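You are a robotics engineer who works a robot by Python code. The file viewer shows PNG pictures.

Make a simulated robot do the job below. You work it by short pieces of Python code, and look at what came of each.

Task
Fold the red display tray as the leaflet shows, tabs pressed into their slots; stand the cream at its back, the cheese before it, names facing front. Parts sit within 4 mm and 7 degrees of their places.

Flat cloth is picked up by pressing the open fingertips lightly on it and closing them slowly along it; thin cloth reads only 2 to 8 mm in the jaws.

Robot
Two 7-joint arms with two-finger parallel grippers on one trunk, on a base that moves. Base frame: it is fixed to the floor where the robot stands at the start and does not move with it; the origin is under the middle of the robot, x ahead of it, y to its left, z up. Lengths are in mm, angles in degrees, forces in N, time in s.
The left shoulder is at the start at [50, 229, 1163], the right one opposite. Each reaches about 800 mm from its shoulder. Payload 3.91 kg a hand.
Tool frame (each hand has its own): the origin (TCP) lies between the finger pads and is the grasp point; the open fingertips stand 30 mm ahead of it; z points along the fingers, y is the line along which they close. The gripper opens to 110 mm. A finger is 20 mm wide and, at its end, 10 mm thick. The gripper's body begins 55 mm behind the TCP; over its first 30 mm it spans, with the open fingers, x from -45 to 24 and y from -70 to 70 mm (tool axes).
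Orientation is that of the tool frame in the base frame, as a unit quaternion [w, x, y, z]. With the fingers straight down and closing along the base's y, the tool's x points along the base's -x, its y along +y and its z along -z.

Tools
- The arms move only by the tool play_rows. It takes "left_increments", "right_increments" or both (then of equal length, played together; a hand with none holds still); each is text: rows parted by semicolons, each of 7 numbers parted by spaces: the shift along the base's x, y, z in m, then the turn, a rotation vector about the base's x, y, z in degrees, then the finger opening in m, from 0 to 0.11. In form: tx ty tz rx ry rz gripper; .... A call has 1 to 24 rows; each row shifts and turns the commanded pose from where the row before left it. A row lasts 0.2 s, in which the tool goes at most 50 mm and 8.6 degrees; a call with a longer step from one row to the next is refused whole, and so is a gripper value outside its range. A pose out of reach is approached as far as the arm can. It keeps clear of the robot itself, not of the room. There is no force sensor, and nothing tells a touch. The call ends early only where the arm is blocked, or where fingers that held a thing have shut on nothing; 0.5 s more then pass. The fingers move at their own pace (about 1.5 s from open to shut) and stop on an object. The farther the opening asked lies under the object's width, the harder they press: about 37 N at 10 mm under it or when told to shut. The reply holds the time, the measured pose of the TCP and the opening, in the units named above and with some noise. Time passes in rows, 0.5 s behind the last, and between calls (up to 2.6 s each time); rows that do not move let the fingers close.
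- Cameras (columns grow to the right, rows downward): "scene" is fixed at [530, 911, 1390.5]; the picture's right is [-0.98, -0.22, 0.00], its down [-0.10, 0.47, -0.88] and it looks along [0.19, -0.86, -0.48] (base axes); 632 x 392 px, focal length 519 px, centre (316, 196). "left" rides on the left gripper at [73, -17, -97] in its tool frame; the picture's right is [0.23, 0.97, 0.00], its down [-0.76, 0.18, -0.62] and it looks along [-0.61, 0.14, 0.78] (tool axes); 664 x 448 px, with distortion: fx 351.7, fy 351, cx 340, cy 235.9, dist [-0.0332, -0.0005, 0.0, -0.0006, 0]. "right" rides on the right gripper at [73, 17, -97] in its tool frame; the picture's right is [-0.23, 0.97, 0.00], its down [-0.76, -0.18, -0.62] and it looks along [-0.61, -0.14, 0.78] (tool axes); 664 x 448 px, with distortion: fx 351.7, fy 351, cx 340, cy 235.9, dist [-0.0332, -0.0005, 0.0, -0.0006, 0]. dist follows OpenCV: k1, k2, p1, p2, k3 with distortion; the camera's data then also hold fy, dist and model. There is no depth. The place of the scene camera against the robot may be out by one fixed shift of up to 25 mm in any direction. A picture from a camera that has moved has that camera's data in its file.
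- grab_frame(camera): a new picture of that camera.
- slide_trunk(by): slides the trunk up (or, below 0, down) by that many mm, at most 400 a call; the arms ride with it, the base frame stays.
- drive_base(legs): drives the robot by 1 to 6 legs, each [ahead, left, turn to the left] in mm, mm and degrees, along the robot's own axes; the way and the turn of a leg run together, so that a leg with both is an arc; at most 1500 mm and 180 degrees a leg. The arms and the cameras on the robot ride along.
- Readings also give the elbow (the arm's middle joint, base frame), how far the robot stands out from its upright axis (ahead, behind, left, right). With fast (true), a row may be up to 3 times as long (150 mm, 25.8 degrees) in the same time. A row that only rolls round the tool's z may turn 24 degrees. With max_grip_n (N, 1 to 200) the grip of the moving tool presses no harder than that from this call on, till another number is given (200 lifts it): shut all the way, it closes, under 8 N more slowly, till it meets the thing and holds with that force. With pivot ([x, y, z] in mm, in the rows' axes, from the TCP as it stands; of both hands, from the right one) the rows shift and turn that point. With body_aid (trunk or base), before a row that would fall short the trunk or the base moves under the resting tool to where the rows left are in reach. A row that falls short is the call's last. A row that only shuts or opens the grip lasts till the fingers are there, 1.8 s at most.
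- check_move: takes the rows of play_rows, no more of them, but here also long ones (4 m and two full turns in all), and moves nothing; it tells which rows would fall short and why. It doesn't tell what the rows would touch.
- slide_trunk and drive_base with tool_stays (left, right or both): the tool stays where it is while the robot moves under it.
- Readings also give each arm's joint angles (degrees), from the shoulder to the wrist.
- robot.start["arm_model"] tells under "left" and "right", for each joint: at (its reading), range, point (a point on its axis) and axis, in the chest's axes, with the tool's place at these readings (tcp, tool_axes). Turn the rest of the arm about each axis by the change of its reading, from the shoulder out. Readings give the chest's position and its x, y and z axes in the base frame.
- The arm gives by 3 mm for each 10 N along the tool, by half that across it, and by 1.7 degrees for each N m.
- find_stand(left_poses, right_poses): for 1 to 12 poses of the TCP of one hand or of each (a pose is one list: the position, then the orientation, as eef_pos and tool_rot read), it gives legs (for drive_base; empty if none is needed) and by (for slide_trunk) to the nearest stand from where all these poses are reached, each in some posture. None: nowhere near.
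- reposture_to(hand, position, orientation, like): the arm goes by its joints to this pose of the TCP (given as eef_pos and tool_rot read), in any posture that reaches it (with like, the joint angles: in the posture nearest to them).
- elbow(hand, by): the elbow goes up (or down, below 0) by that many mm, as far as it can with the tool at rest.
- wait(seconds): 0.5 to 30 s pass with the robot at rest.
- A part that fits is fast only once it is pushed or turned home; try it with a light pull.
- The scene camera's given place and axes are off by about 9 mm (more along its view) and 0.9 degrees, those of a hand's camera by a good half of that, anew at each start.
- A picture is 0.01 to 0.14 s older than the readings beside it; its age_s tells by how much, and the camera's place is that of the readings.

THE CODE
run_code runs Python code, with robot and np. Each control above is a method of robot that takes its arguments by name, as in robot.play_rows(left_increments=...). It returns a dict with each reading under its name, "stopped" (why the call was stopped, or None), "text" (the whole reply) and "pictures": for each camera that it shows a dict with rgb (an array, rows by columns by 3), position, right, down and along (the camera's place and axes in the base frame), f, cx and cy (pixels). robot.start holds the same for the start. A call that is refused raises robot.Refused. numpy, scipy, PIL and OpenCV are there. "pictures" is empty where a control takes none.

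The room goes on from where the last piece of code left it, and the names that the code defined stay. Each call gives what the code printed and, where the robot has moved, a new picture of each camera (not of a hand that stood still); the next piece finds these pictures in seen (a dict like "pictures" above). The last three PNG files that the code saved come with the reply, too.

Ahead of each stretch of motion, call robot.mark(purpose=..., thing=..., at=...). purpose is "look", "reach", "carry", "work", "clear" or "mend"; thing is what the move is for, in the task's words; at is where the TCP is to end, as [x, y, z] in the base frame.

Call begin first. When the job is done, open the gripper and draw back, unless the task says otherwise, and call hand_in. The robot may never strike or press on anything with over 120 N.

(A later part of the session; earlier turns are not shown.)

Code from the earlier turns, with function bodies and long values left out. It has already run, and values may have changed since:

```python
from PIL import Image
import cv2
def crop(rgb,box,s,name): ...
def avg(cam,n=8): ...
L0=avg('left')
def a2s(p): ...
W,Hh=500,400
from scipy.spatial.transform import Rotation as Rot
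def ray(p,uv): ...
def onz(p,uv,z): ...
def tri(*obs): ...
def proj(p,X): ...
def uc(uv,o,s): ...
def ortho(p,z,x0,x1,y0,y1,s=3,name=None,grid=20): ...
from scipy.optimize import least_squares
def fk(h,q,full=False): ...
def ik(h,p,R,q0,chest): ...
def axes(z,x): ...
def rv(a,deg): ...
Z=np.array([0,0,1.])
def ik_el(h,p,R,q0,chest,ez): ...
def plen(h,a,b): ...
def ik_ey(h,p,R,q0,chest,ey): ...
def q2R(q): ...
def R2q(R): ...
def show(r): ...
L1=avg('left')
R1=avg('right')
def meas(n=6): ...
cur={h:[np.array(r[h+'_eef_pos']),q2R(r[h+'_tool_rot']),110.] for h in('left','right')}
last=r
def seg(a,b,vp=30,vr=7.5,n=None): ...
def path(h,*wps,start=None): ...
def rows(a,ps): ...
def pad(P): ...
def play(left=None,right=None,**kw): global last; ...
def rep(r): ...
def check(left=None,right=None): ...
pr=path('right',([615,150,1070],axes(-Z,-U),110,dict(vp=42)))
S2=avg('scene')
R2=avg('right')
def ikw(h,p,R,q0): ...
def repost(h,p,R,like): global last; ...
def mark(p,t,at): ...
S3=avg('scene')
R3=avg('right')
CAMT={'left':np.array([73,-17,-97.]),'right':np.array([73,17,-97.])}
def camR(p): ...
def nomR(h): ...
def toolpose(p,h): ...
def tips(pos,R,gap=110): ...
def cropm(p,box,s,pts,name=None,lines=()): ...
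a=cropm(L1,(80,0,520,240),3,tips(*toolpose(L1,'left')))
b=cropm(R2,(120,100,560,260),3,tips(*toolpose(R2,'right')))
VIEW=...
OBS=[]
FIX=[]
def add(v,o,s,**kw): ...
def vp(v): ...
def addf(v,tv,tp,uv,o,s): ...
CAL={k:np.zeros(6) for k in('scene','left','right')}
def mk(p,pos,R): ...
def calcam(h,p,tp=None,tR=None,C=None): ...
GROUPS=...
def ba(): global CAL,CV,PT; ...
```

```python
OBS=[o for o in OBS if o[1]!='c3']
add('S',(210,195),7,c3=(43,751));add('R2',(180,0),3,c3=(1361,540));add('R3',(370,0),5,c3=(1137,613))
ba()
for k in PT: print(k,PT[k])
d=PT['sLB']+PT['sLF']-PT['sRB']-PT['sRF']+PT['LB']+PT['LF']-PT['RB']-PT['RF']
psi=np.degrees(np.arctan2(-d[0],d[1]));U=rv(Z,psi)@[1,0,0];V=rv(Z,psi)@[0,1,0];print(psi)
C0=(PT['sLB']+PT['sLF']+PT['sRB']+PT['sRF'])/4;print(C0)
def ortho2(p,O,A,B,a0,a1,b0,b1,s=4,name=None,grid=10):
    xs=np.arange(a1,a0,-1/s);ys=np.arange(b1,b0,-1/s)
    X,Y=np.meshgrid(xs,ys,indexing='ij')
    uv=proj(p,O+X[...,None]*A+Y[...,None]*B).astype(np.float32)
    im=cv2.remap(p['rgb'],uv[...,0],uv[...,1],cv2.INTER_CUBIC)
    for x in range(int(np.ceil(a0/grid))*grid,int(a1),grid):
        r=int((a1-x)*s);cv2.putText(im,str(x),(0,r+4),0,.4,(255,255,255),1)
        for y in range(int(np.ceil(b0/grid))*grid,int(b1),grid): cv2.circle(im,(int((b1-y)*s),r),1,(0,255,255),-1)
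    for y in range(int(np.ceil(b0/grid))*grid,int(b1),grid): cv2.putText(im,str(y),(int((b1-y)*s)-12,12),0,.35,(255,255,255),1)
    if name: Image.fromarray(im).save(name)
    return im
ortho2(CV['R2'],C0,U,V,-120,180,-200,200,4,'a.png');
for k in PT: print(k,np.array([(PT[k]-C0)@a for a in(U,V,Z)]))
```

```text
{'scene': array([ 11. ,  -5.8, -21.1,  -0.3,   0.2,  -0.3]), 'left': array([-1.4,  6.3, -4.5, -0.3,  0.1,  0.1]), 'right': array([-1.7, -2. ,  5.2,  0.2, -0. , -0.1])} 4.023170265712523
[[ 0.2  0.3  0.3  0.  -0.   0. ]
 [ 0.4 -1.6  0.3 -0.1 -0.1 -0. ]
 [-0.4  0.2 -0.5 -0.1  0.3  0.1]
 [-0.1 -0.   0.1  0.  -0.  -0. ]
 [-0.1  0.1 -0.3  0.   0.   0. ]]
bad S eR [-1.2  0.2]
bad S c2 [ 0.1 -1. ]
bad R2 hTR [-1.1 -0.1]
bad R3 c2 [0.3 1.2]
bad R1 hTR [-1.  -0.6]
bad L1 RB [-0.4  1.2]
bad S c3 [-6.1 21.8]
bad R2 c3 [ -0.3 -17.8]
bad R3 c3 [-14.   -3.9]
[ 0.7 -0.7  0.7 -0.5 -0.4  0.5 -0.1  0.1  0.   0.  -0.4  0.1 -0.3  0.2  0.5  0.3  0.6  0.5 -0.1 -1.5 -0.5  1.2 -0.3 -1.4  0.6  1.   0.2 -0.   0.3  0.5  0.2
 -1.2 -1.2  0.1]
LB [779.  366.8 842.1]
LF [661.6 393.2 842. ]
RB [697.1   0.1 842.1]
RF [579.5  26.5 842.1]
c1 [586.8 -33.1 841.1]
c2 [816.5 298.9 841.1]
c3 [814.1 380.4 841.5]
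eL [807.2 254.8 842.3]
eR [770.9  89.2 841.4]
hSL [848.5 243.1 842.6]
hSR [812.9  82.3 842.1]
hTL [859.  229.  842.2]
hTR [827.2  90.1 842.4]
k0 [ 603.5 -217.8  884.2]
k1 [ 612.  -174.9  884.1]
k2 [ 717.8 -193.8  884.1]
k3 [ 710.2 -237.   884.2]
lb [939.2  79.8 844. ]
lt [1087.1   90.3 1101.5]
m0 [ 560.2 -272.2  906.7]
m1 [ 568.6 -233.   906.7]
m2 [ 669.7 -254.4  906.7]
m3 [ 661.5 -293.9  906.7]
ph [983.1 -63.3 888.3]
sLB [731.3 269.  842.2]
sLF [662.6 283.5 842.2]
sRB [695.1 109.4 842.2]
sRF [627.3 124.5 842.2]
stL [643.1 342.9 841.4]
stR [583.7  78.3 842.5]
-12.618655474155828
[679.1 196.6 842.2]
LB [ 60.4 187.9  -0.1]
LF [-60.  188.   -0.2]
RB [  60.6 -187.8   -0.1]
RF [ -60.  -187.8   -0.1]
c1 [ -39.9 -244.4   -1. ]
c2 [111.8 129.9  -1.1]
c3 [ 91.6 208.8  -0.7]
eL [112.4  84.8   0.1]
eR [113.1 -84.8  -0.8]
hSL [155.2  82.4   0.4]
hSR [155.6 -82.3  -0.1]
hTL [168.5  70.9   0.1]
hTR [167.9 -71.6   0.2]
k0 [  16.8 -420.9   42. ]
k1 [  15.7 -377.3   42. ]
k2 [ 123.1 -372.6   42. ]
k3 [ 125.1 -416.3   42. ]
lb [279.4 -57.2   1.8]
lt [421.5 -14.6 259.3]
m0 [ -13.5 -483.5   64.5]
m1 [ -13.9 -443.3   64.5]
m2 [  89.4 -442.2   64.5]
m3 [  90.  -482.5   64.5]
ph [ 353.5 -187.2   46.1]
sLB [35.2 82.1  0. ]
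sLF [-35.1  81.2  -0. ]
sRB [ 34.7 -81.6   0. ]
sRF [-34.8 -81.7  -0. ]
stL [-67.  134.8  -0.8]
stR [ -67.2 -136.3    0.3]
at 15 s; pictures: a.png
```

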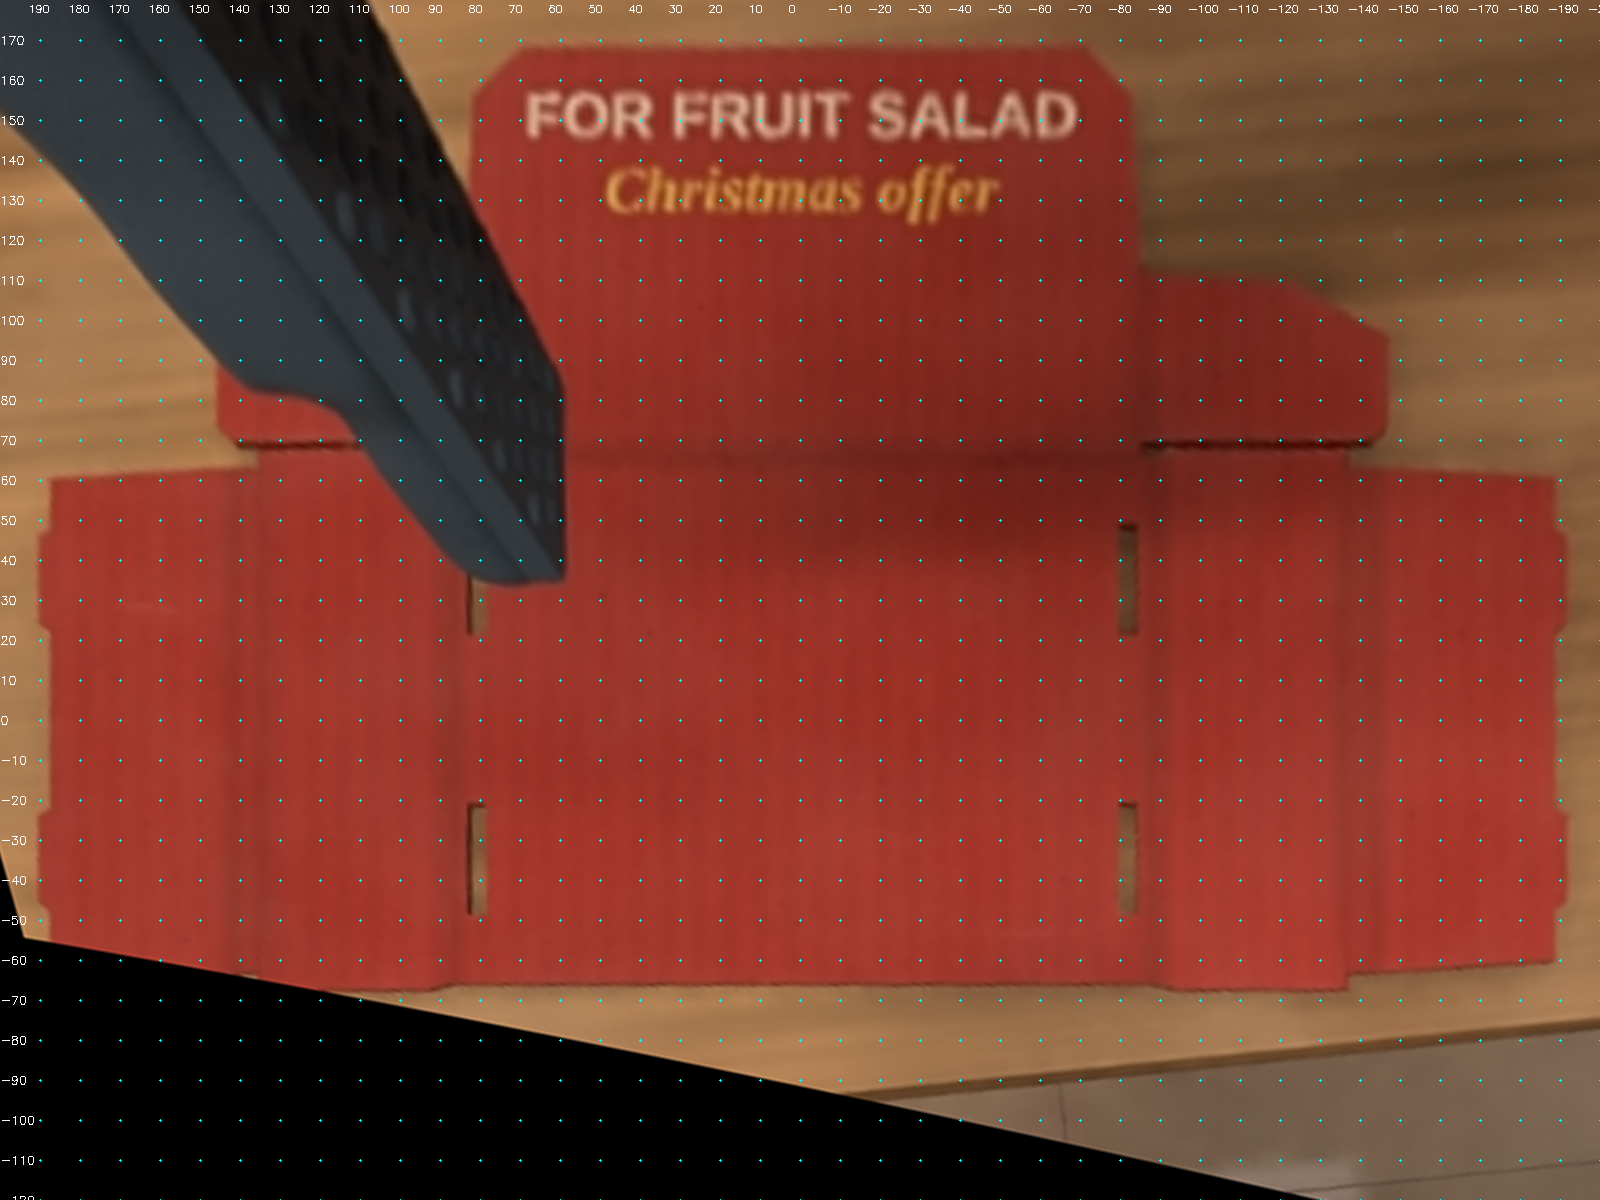

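```python
OBS=[o for o in OBS if o[1]!='c3'];ba()
C0=(PT['sLB']+PT['sLF']+PT['sRB']+PT['sRF'])/4;print(C0,PT['c1'],PT['c2'])
ZT=840.0
O0=np.array([C0[0],C0[1],ZT+1.5])
def W(u,v,z,O=None): return (O0 if O is None else O)+U*u+V*v+Z*z
RD=axes(-Z,-U);RH=axes(U,V)
pr=path('right',(W(25,0,30+25),RD,110,dict(n=13)))
pl=path('left',(W(-150,0,30),RH,36,dict(n=8)),(W(-134,0,0),RH,36,dict(n=5)))
check(pl,pr)
mark("reach","red display tray",W(25,0,30))
r=play(pl,pr)
```

```text
Traceback (most recent call last):
  File "code17", line 2, in <module>
    OBS=[o for o in OBS if o[1]!='c3'];ba()
                                       ~~^^
  File "code15", line 48, in ba
    s=least_squares(f,x0,loss='soft_l1');CAL,d,T,CV,PT=un(s.x)
  File "code15", line 46, in f
    z=np.array([P[k][2] for k in g]);o.append((z-z.mean())/.2)
                ~^^^
KeyError: 'c3'
at 15 s; pictures: none, as the robot has not moved
```

```python
GROUPS[1]=['c1','c2'];ba()
C0=(PT['sLB']+PT['sLF']+PT['sRB']+PT['sRF'])/4;print(C0,PT['c1'],PT['c2'])
ZT=840.0
O0=np.array([C0[0],C0[1],ZT+1.5])
def W(u,v,z,O=None): return (O0 if O is None else O)+U*u+V*v+Z*z
RD=axes(-Z,-U);RH=axes(U,V)
pr=path('right',(W(25,0,30+25),RD,110,dict(n=13)))
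pl=path('left',(W(-150,0,30),RH,36,dict(n=8)),(W(-134,0,0),RH,36,dict(n=5)))
check(pl,pr)
mark("reach","red display tray",W(25,0,30))
r=play(pl,pr)
```

```text
{'scene': array([ 10.8,  -7.4, -21.3,  -0.3,   0.1,  -0.3]), 'left': array([-1.3,  6.1, -4.4, -0.3,  0.2,  0.2]), 'right': array([-1.6, -2.4,  5.2,  0.2,  0.1, -0. ])} 0.676100580267004
[[ 0.1  0.1  0.2  0.  -0.   0. ]
 [ 0.3 -1.8  0.3 -0.1 -0.1 -0. ]
 [-0.5  0.2 -0.6 -0.   0.2  0. ]
 [ 0.  -0.   0.2  0.  -0.  -0. ]
 [-0.   0.2 -0.2  0.   0.   0. ]]
bad S eR [-1.2  0.2]
bad R2 hTR [-1.3 -0. ]
bad L1 RB [-0.3  1.3]
[ 0.6 -0.6  0.6 -0.4 -0.4  0.6 -0.1 -0.   0.  -0.1 -0.5  0.1 -0.4  0.1  0.3  0.2  0.4  0.4 -0.1 -1.6 -0.5  1.1 -0.2 -1.1  0.7  1.2  0.2 -0.   0.3  0.5  0.3
 -1.2 -1.1  0.1]
[678.9 197.1 842.9] [586.9 -32.8 840.1] [816.2 299.6 840.1]
every row is in reach
left [548.  228.4 841.8] err [-0.1  2.1  0.3] [-0.  -0.1  0.1] gap 36.3 q [56.5, 15.2, -123.6, 103.3, -50.0, -83.6, 26.5] el [375.7, 532.9, 985.8]
right [704.3 191.7 896.5] err [1.  0.1 0. ] [ 0.1 -0.1 -0. ] gap 110.1 q [75.0, 24.9, -80.6, 78.2, -104.0, 89.9, -100.6] el [565.6, -75.5, 1093.3]
t 17.7 chest [161.1, 172.0, 1162.9]
at 18 s; pictures: scene, right, left
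```

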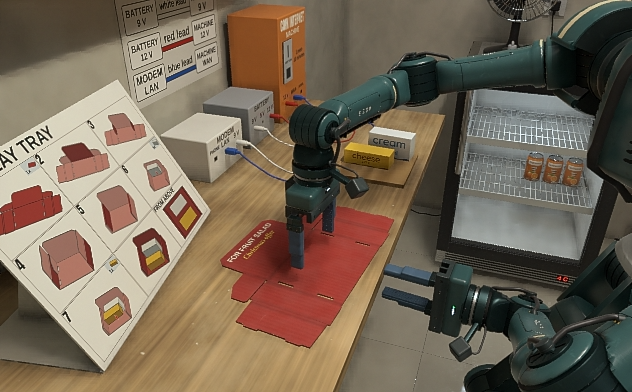

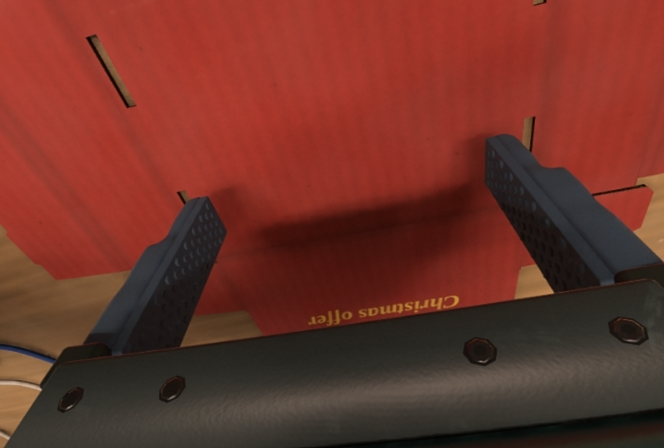

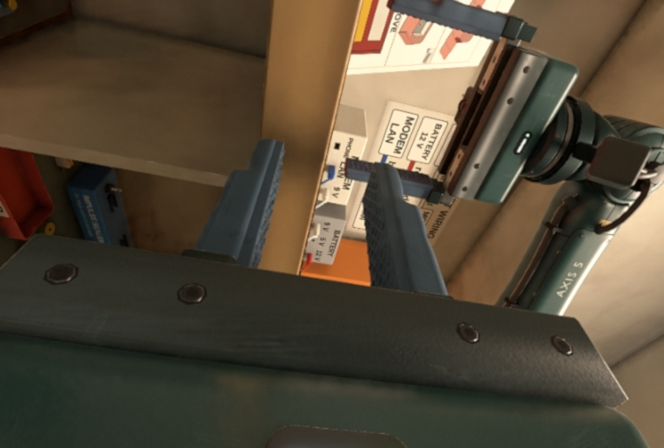

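```python
def model(O,Rt=None,hd=0,eL=0,eR=0,wL=(0,0,0),wR=(0,0,0)):
    Rt=np.stack([U,V,Z],1) if Rt is None else Rt
    def rot(P,p,ax,a): return (np.array(P,float)-p)@rv(ax,a).T+p
    M={'base':np.array([(-66,-88,0),(66,-88,0),(66,88,0),(-66,88,0)],float)}
    H=lambda P:rot(P,np.array([66,0,0.]),[0,-1,0],hd)
    M['hd']=H([(66,-85,0),(112,-85,0),(155.5,-82.5,0),(168,-71,0),(168,71,0),(155.5,82.5,0),(112,85,0),(66,85,0)])
    for s,n,e,w in((1,'L',eL,wL),(-1,'R',eR,wR)):
        S=lambda P:np.array(P,float)*[1,s,1]
        M['e'+n]=H(rot(S([(70,85,0),(70,142,0),(74,146.5,0),(96,146.5,0),(110,119,0),(112,85,0)]),S([0,85,0]),[s,0,0],e))
        a=lambda P:rot(P,S([0,88,0]),[s,0,0],w[0]);b=lambda P:a(rot(P,S([0,135.5,0]),[s,0,0],w[1]));c=lambda P:b(rot(P,S([0,142,0]),[s,0,0],w[2]))
        M['o'+n]=a(S([(-67.3,88,0),(67.3,88,0),(67.3,135.5,0),(-67.3,135.5,0)]))
        M['s'+n]=b(S([(-63,135.5,0),(63,135.5,0),(63,142,0),(-63,142,0)]))
        M['i'+n]=c(S([(-63,142,0),(63,142,0),(60.3,188,0),(47,188,0),(46,191,0),(23,191,0),(22,188,0),(-22,188,0),(-23,191,0),(-46,191,0),(-47,188,0),(-60.3,188,0)]))
        for k,u in(('F',-35),('B',35)): M['sl'+n+k]=S([(u-13.7,79.5,1.5),(u+13.7,79.5,1.5),(u+13.7,84,1.5),(u-13.7,84,1.5)])
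    return {k:v@Rt.T+O for k,v in M.items()}
def mlines(M):
    out=[]
    for P in M.values():
        Q=np.vstack([P,P[:1]]);out.append(np.vstack([np.linspace(a,b,6) for a,b in zip(Q[:-1],Q[1:])]))
    return out
def cam(h,n=4): return calcam(h,avg(h,n))
def over(p,M,box,s,name,pts=()):
    ls=[l for l in mlines(M) if ((l-p['position'])@p['along']).min()>20] if M else ()
    return cropm(p,box,s,pts,name,ls)
FULL=(0,0,664,448)
R4=cam('right');S4=cam('scene');L4=cam('left')
tp=tips(np.array(last['left_eef_pos']),cur['left'][1],36)+tips(np.array(last['right_eef_pos']),cur['right'][1],110)
over(R4,model(O0+Z*1.5),FULL,2,'a.png',tp[4:]);over(S4,model(O0+Z*1.5),(200,170,480,370),5,'b.png',tp)
cropm(L4,FULL,2,tp,'c.png',[np.linspace(W(-94,-10,-1.5),W(-74,-200,-1.5),10)]);
```

```text
at 18 s; pictures: a.png, b.png, c.png
```

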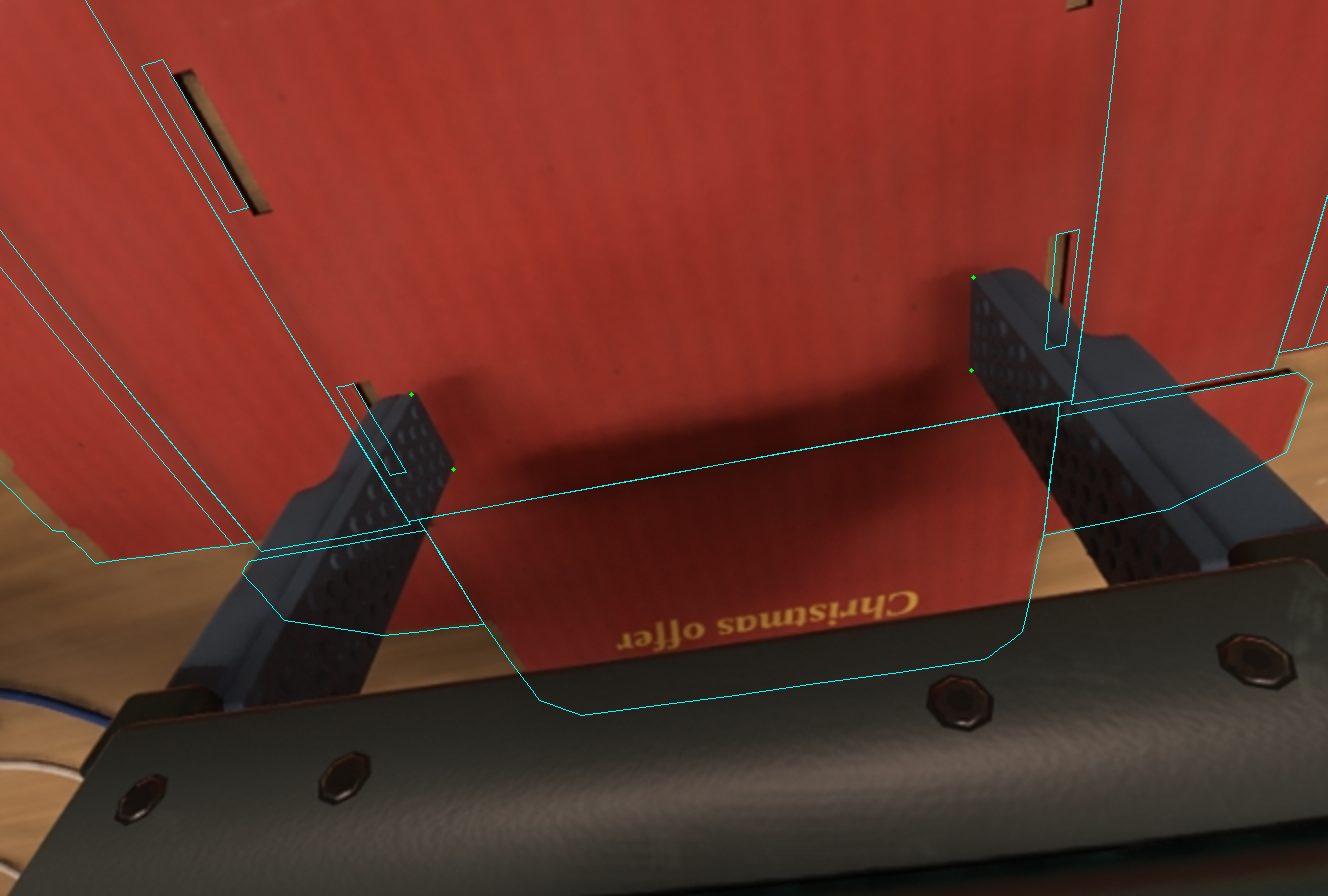

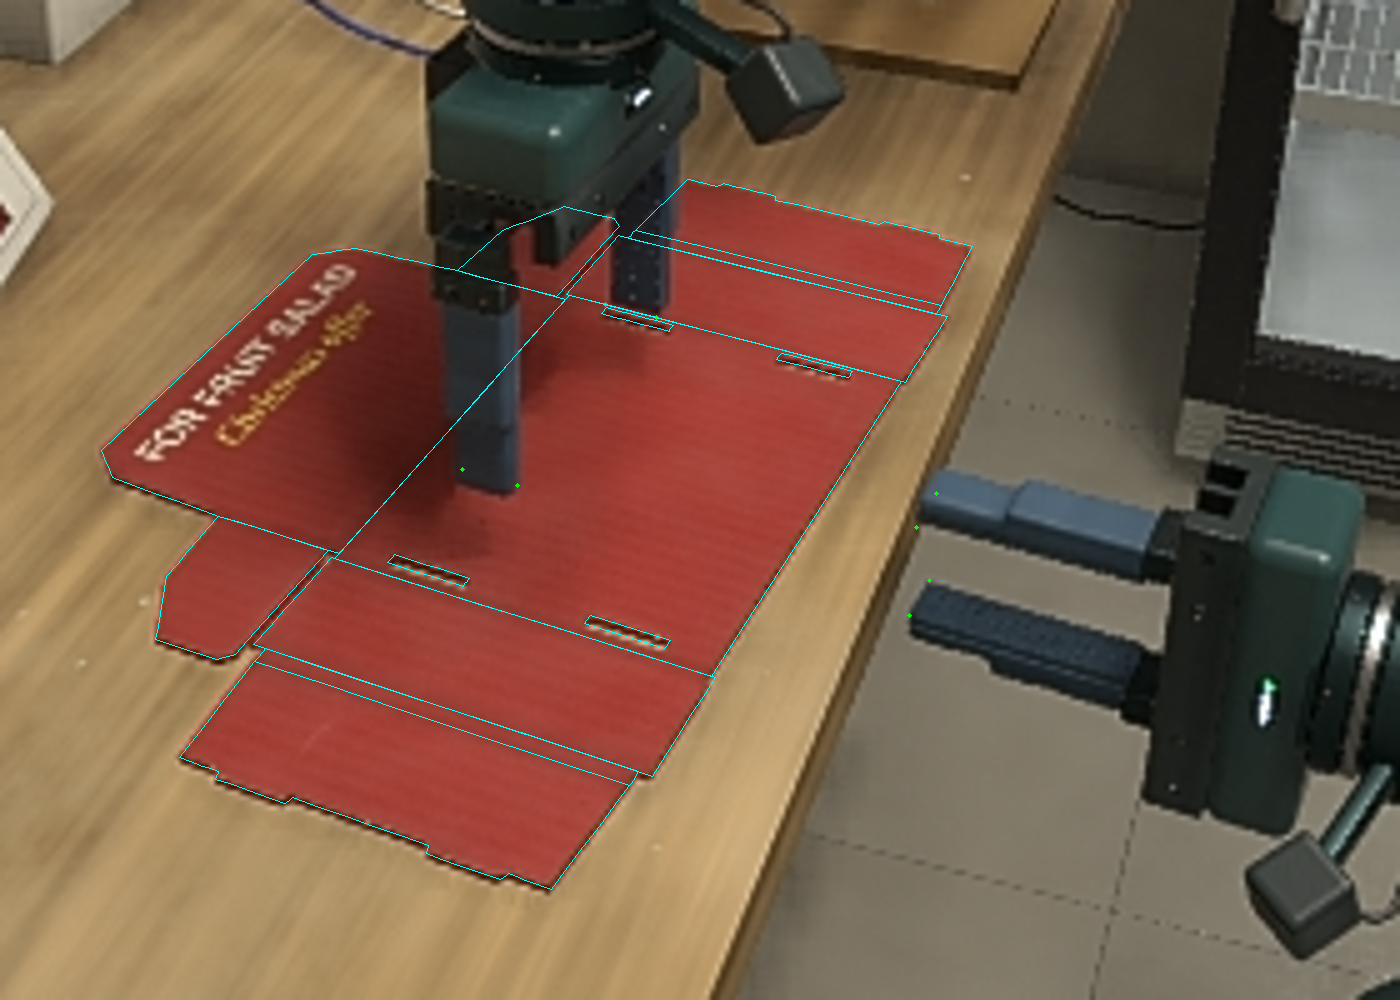

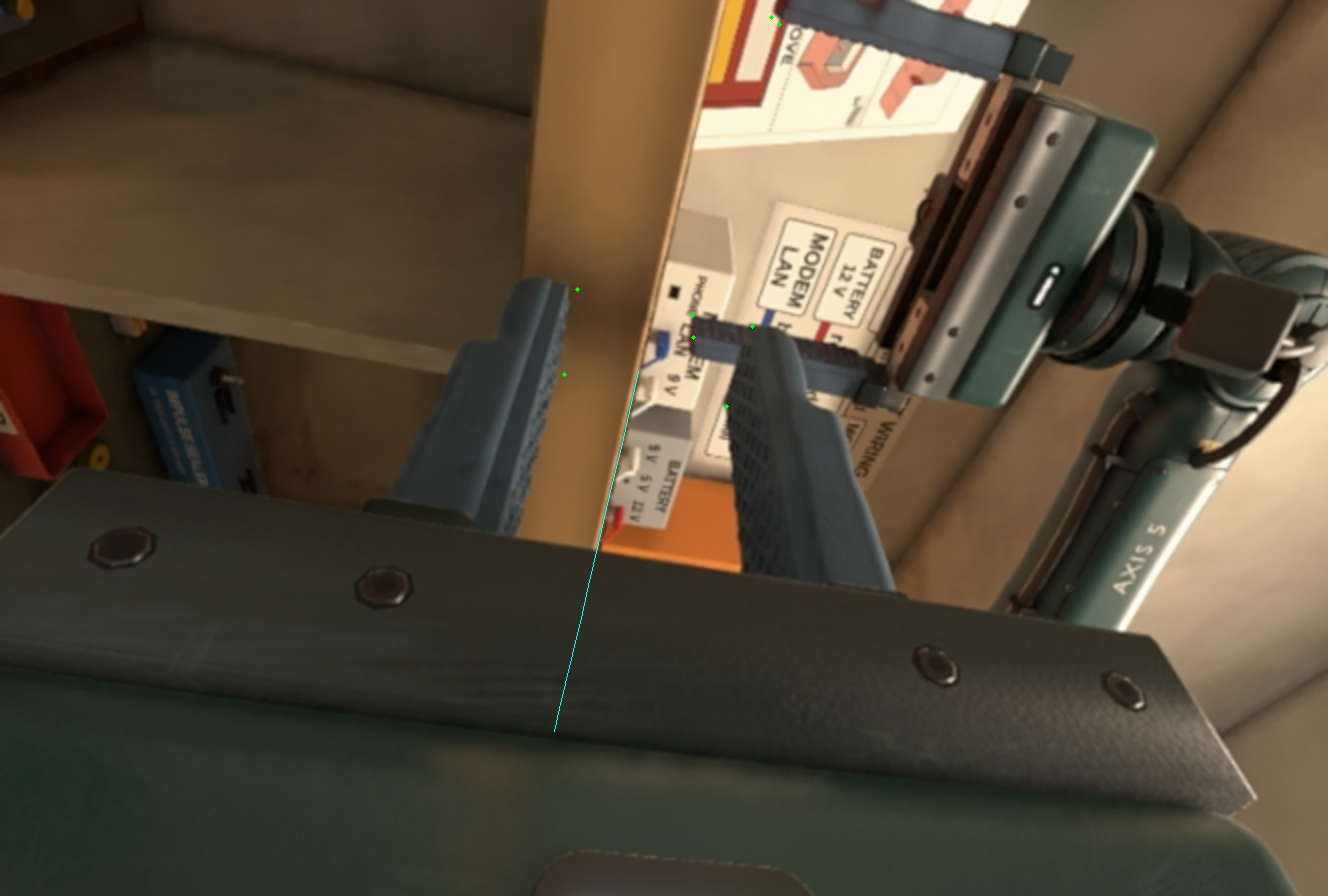

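```python
R4r=avg('right',4);L4r=avg('left',4)
print(toolpose(R4r,'right')[0],toolpose(L4r,'left')[0])
VIEW['R4']=('right',R4r,(toolpose(R4r,'right')[0]+np.array(last['right_eef_pos']))/2)
add('R4',(0,0),2,sRF=(221,142),RB=(112,560),eL=(1039,534))
for f_ in FIX:
    if abs(abs(f_[2][1])-55)<.1: f_[2][1]=np.sign(f_[2][1])*56.5
ba()
C0=(PT['sLB']+PT['sLF']+PT['sRB']+PT['sRF'])/4;print(C0,PT['c1'],PT['c2'])
for k in PT: print(k,np.array([(PT[k]-C0)@a for a in(U,V,Z)]))
over(CV['R4'],model(C0),FULL,2,'a.png',tp[4:]);
```

```text
[704.4 191.7 895.1] [549.4 227.8 840.6]
{'scene': array([ 10.8,  -0.2, -18.9,  -0.3,   0.2,  -0.2]), 'left': array([ 0.1,  5. , -7.7, -0.2,  0.5,  0.2]), 'right': array([ 0.1, -1.5,  2.4,  0.1, -0. , -0.1])} 0.5774465361929527
[[-0.  -0.1  0.1 -0.   0.   0. ]
 [ 0.8 -0.8  0.2 -0.  -0.1 -0. ]
 [-0.1  0.2 -0.  -0.   0.   0. ]
 [-0.1 -0.   0.1  0.  -0.  -0. ]
 [-0.1  0.2 -0.3 -0.   0.   0. ]
 [-0.3  0.2 -0.   0.   0.  -0. ]]
bad S eR [-1.1  0.2]
bad R2 hTR [-1.4 -0.2]
bad R1 RB [0.1 1.1]
[ 0.5 -0.4  0.4 -0.2 -0.5 -0.4 -0.3  0.3 -0.2  0.2 -0.6  0.4 -0.6  0.5  0.1  0.4  0.1  0.5  0.3 -1.  -0.1  0.6 -0.5 -0.5 -0.1  0.9  0.1  0.5  0.   0.   0.4
 -0.5 -0.7 -0.1]
[679.2 198.6 842.6] [586.3 -33.1 840.1] [817.7 301.9 840.1]
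LB [ 60.9 189.4   0.1]
LF [-60.2 189.5   0. ]
RB [  61.2 -189.1    0. ]
RF [ -60.6 -189.     0.1]
c1 [ -40.  -246.4   -2.5]
c2 [112.6 131.   -2.5]
eL [113.1  84.3   0.5]
eR [113.8 -85.9  -1. ]
hSL [156.5  82.8   0.8]
hSR [156.7 -83.3  -0.2]
hTL [169.9  71.2   0.3]
hTR [168.9 -72.7   0.3]
k0 [  16.7 -424.    41.9]
k1 [  15.7 -380.    41.8]
k2 [ 123.9 -375.4   41.8]
k3 [ 125.9 -419.5   41.9]
lb [281.6 -58.    2.2]
lt [421.4 -13.5 261.8]
m0 [ -13.8 -487.    64.4]
m1 [ -14.2 -446.5   64.4]
m2 [  90.  -445.5   64.4]
m3 [  90.6 -486.2   64.4]
ph [ 357.1 -189.4   46.8]
sLB [35.3 82.5  0. ]
sLF [-35.1  81.9  -0. ]
sRB [ 35.  -82.2  -0. ]
sRF [-35.1 -82.2  -0. ]
stL [-67.3 135.9  -0.6]
stR [ -67.6 -137.4    0. ]
at 18 s; pictures: a.png
```

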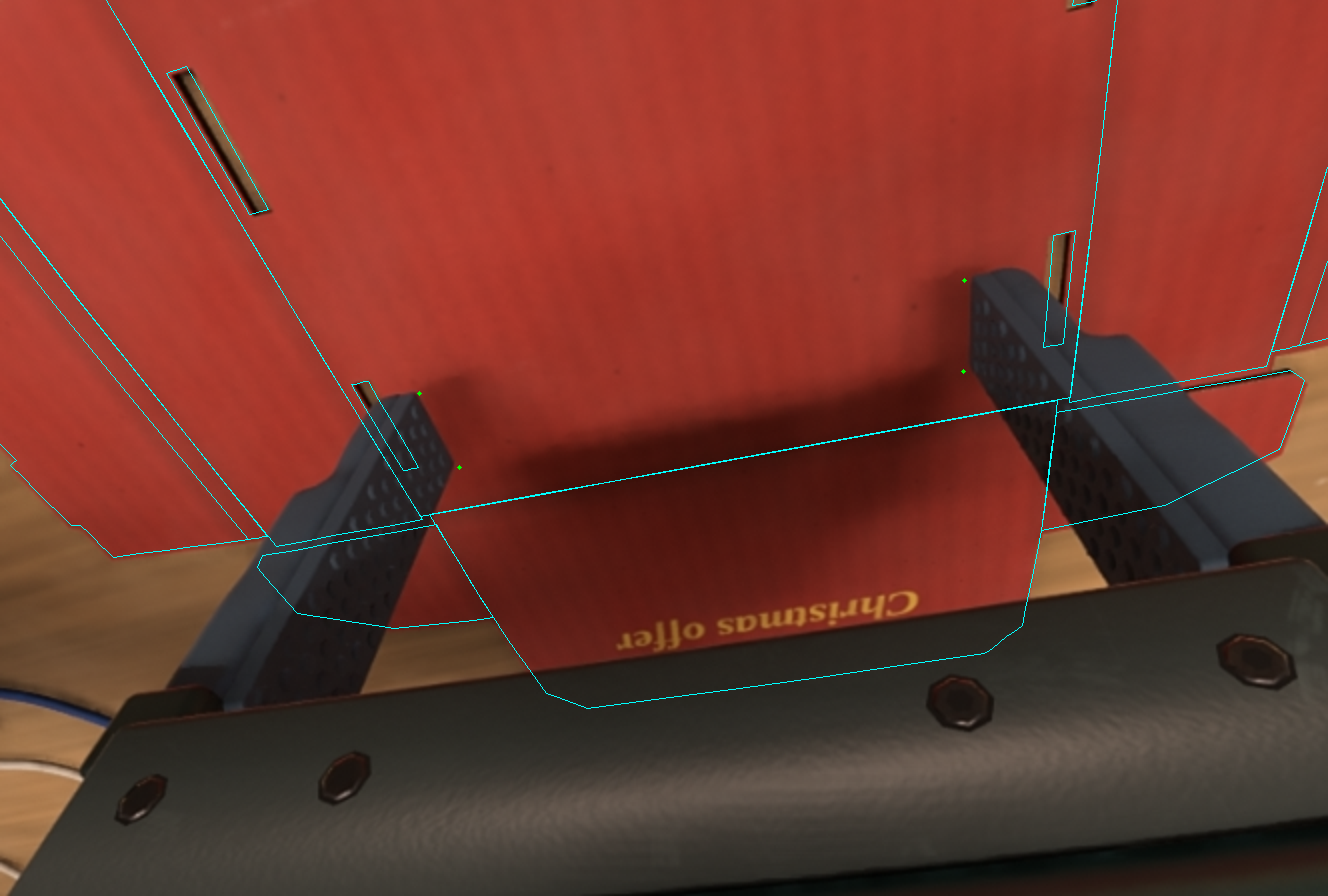

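```python
O0=np.array([679.2,198.6,841.4])
mark("work","red display tray",W(-36,0,29.2))
r=play(right=path('right',(W(25,0,36),None,None,dict(n=2)),(W(25,0,29.2),None,None,dict(n=2))))
if not r['stopped']:
    r=play(path('left',(W(-129,-1.5,0),None,None,dict(n=5))),path('right',(W(-36,0,29.2),None,None,dict(n=5))))
```

```text
left [547.8 228.5 841.9] err [-0.3  2.2  0.4] [-0.  -0.1  0.1] gap 36.3 q [56.5, 15.2, -123.6, 103.4, -50.0, -83.6, 26.5] el [375.7, 532.9, 985.8]
right [703.3 194.1 873.3] err [-0.3  1.   2.7] [-0. -0. -0.] gap 110.1 q [73.1, 24.0, -81.7, 76.3, -105.3, 87.5, -101.2] el [563.3, -71.2, 1079.0]
t 18.7 chest [160.9, 172.1, 1162.9]
left [554.  226.4 840.8] err [ 1.   1.1 -0.6] [-0.  -0.1  0.1] gap 36.3 q [56.6, 14.9, -123.1, 102.7, -49.7, -82.9, 26.6] el [375.3, 527.2, 985.5]
right [644.2 206.9 871.9] err [0.1 0.4 1.3] [-0.  -0.2 -0. ] gap 110.0 q [71.5, 25.8, -82.7, 89.6, -106.8, 88.9, -89.7] el [559.1, -83.0, 1070.9]
t 20.1 chest [160.9, 172.0, 1162.9]
at 20 s; pictures: scene, right, left
```

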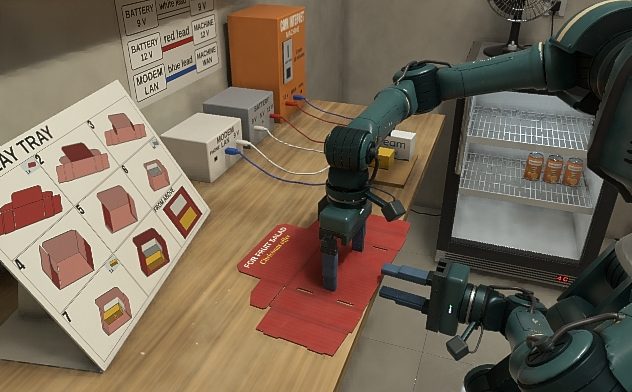

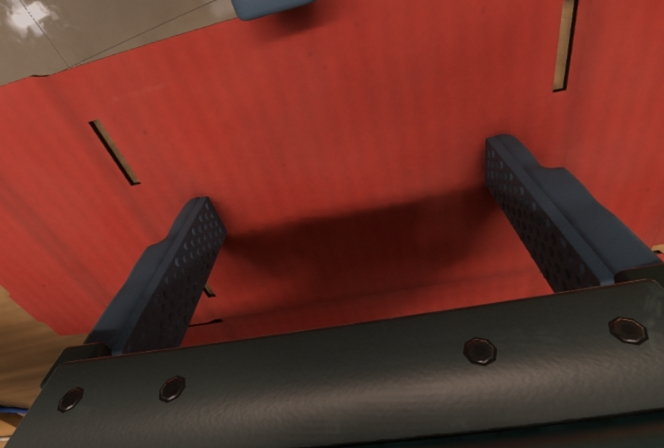

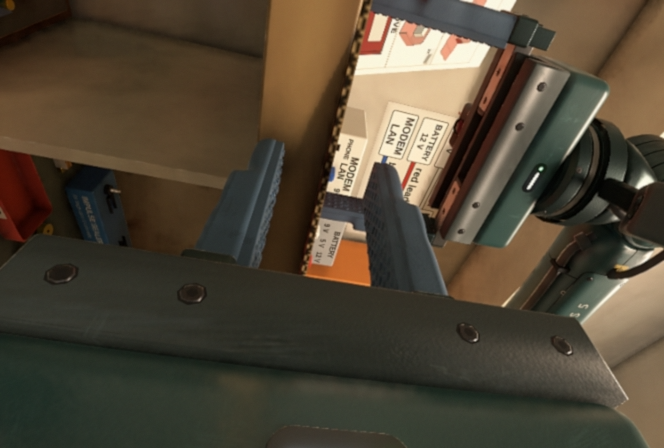

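```python
mark("reach","red display tray",cur['left'][0])
r=play(left=path('left',(None,None,0)))
O1=W(-60,0,0)
Rr=cam('right');Ss=cam('scene')
over(Rr,model(O1+Z*1.3),FULL,2,'a.png');over(Ss,model(O1+Z*1.3),(200,170,480,370),5,'b.png');
```

```text
left [552.2 225.9 840.6] err [-0.8  0.6 -0.8] [-0.  -0.1  0.1] gap 1.6 q [56.6, 14.9, -123.1, 102.7, -49.8, -83.0, 26.6] el [375.3, 527.2, 985.5]
right [644.2 206.9 871.8] err [0.1 0.4 1.2] [-0.  -0.1 -0. ] gap 110.0 q [71.5, 25.8, -82.7, 89.6, -106.7, 88.9, -89.7] el [559.1, -83.0, 1070.9]
t 21.0 chest [160.9, 172.0, 1162.9]
at 21 s; pictures: scene, left, a.png, b.png
```

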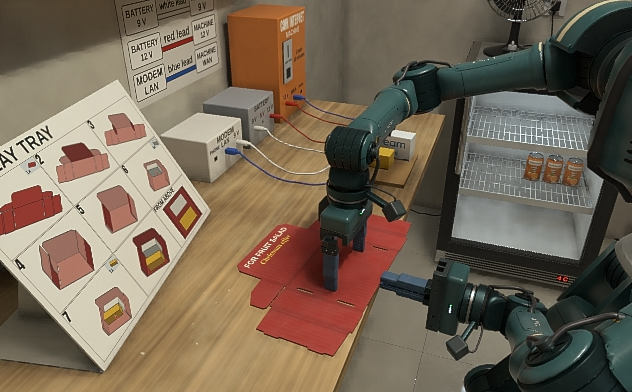

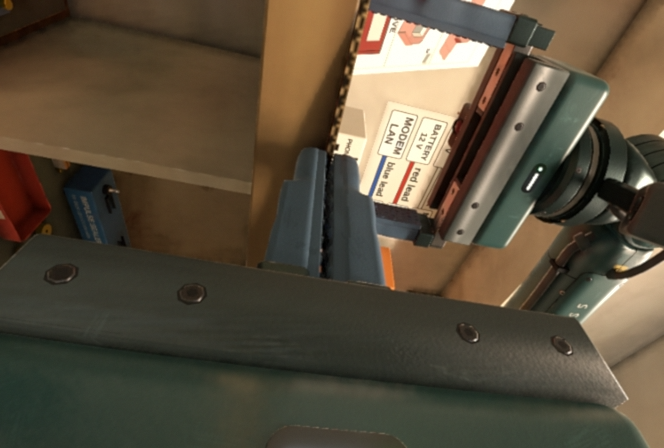

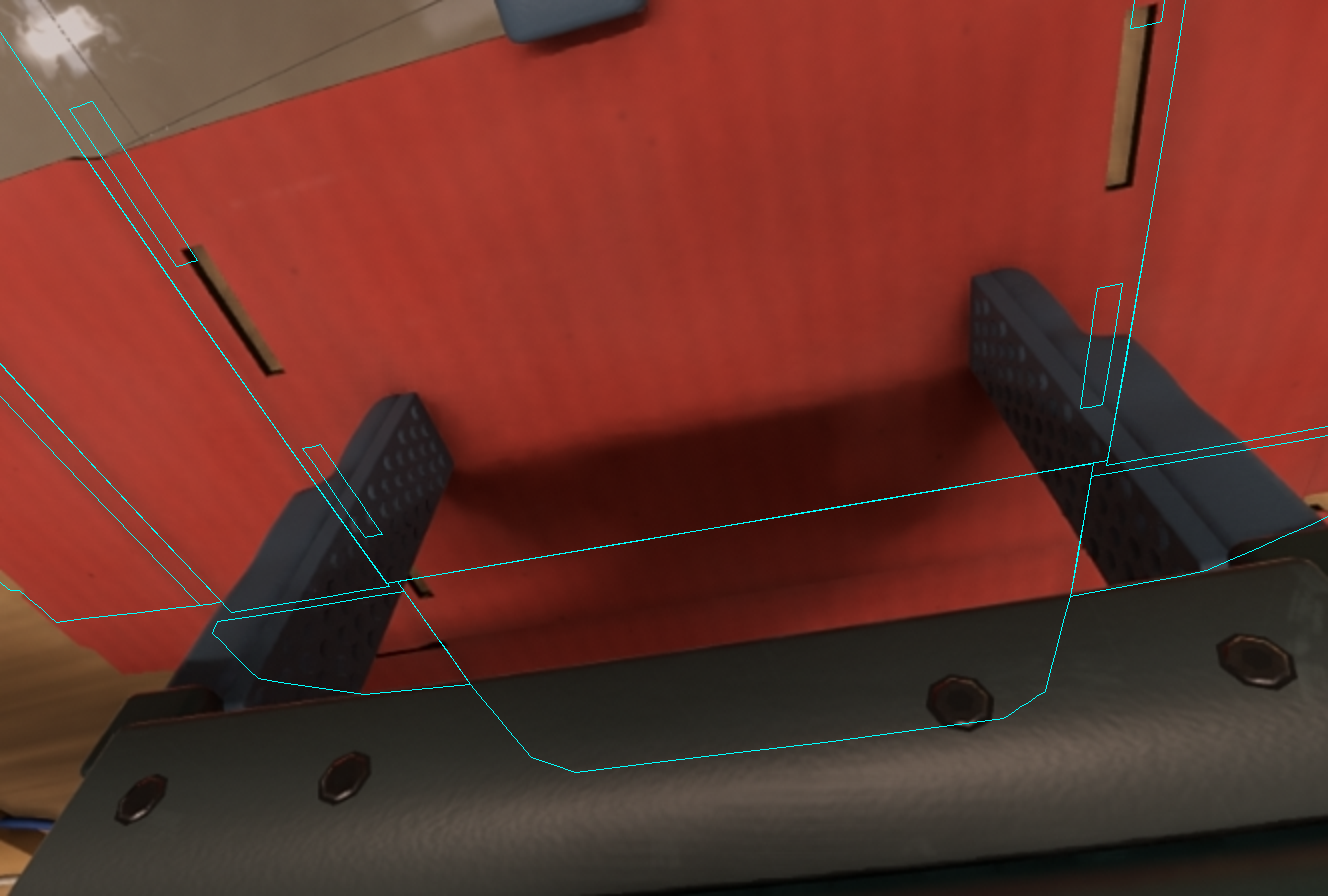

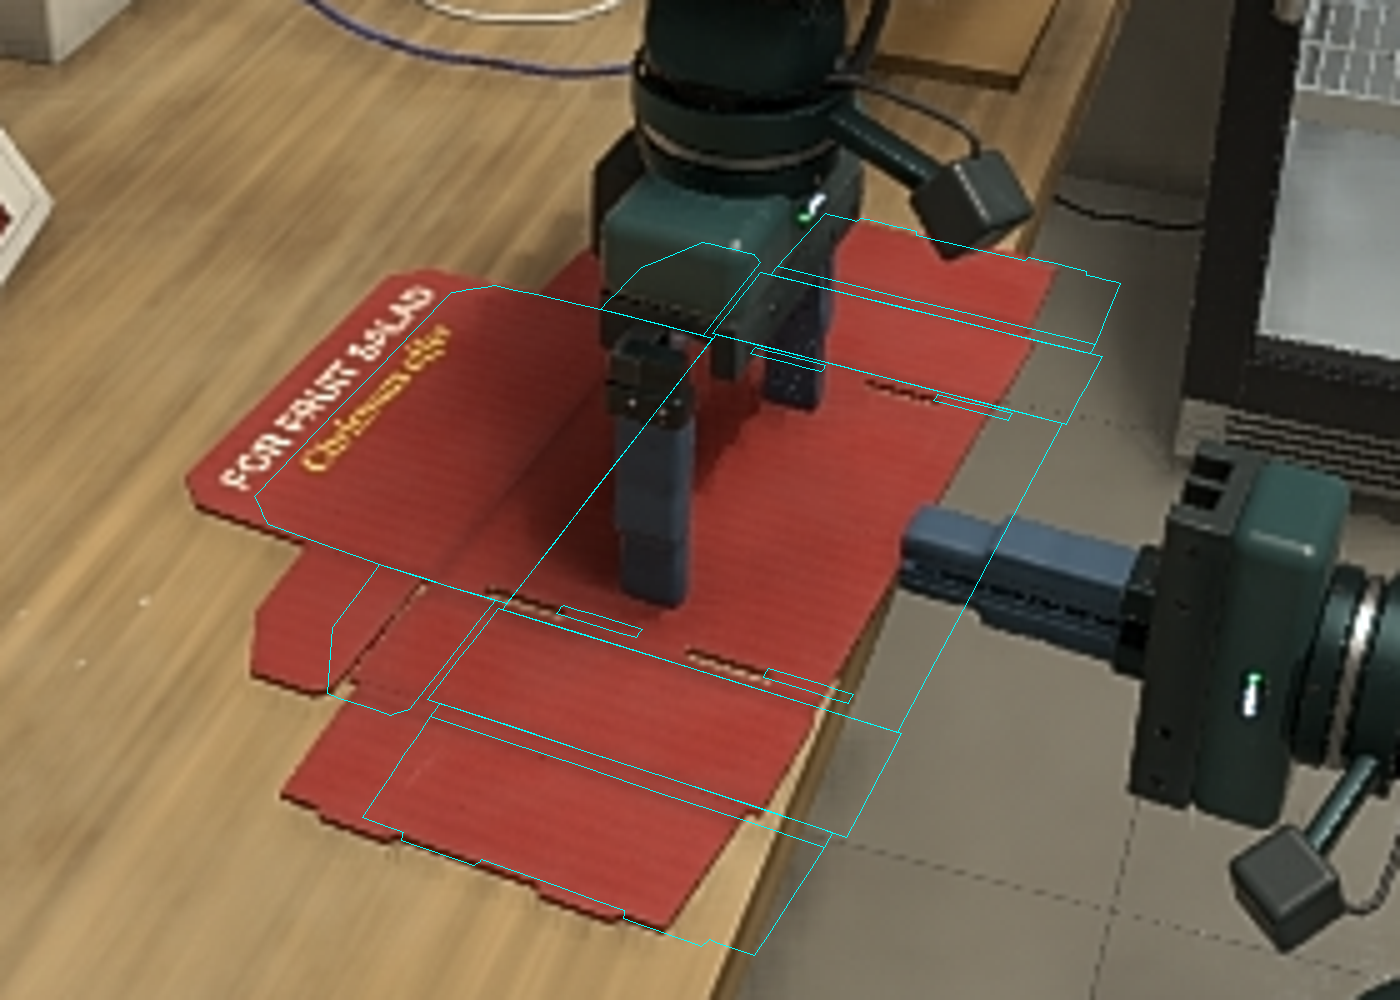

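```python
mark("mend","red display tray",W(-65,0,28))
r=play(path('left',(None,None,18,dict(n=2))),path('right',(W(-36,0,28),None,None,dict(n=2)),(W(-65,0,28),None,None,dict(n=5))))
Rr=cam('right');Ss=cam('scene')
over(Rr,model(O1+Z*1.3),FULL,2,'a.png');over(Ss,model(O1+Z*1.3),(200,170,480,370),5,'b.png');
```

```text
left [553.3 225.6 838.9] err [ 0.3  0.3 -2.5] [-0.  -0.1  0.1] gap 17.7 q [56.5, 14.9, -123.2, 102.5, -49.9, -83.0, 26.7] el [374.2, 527.2, 988.8]
right [616.4 214.4 873.5] err [0.6 1.6 4.1] [-0.  -0.2 -0. ] gap 110.0 q [70.8, 25.6, -83.3, 95.0, -107.5, 89.7, -84.3] el [561.3, -79.5, 1068.7]
t 23.1 chest [160.9, 172.0, 1162.9]
at 23 s; pictures: scene, right, left, a.png, b.png
```

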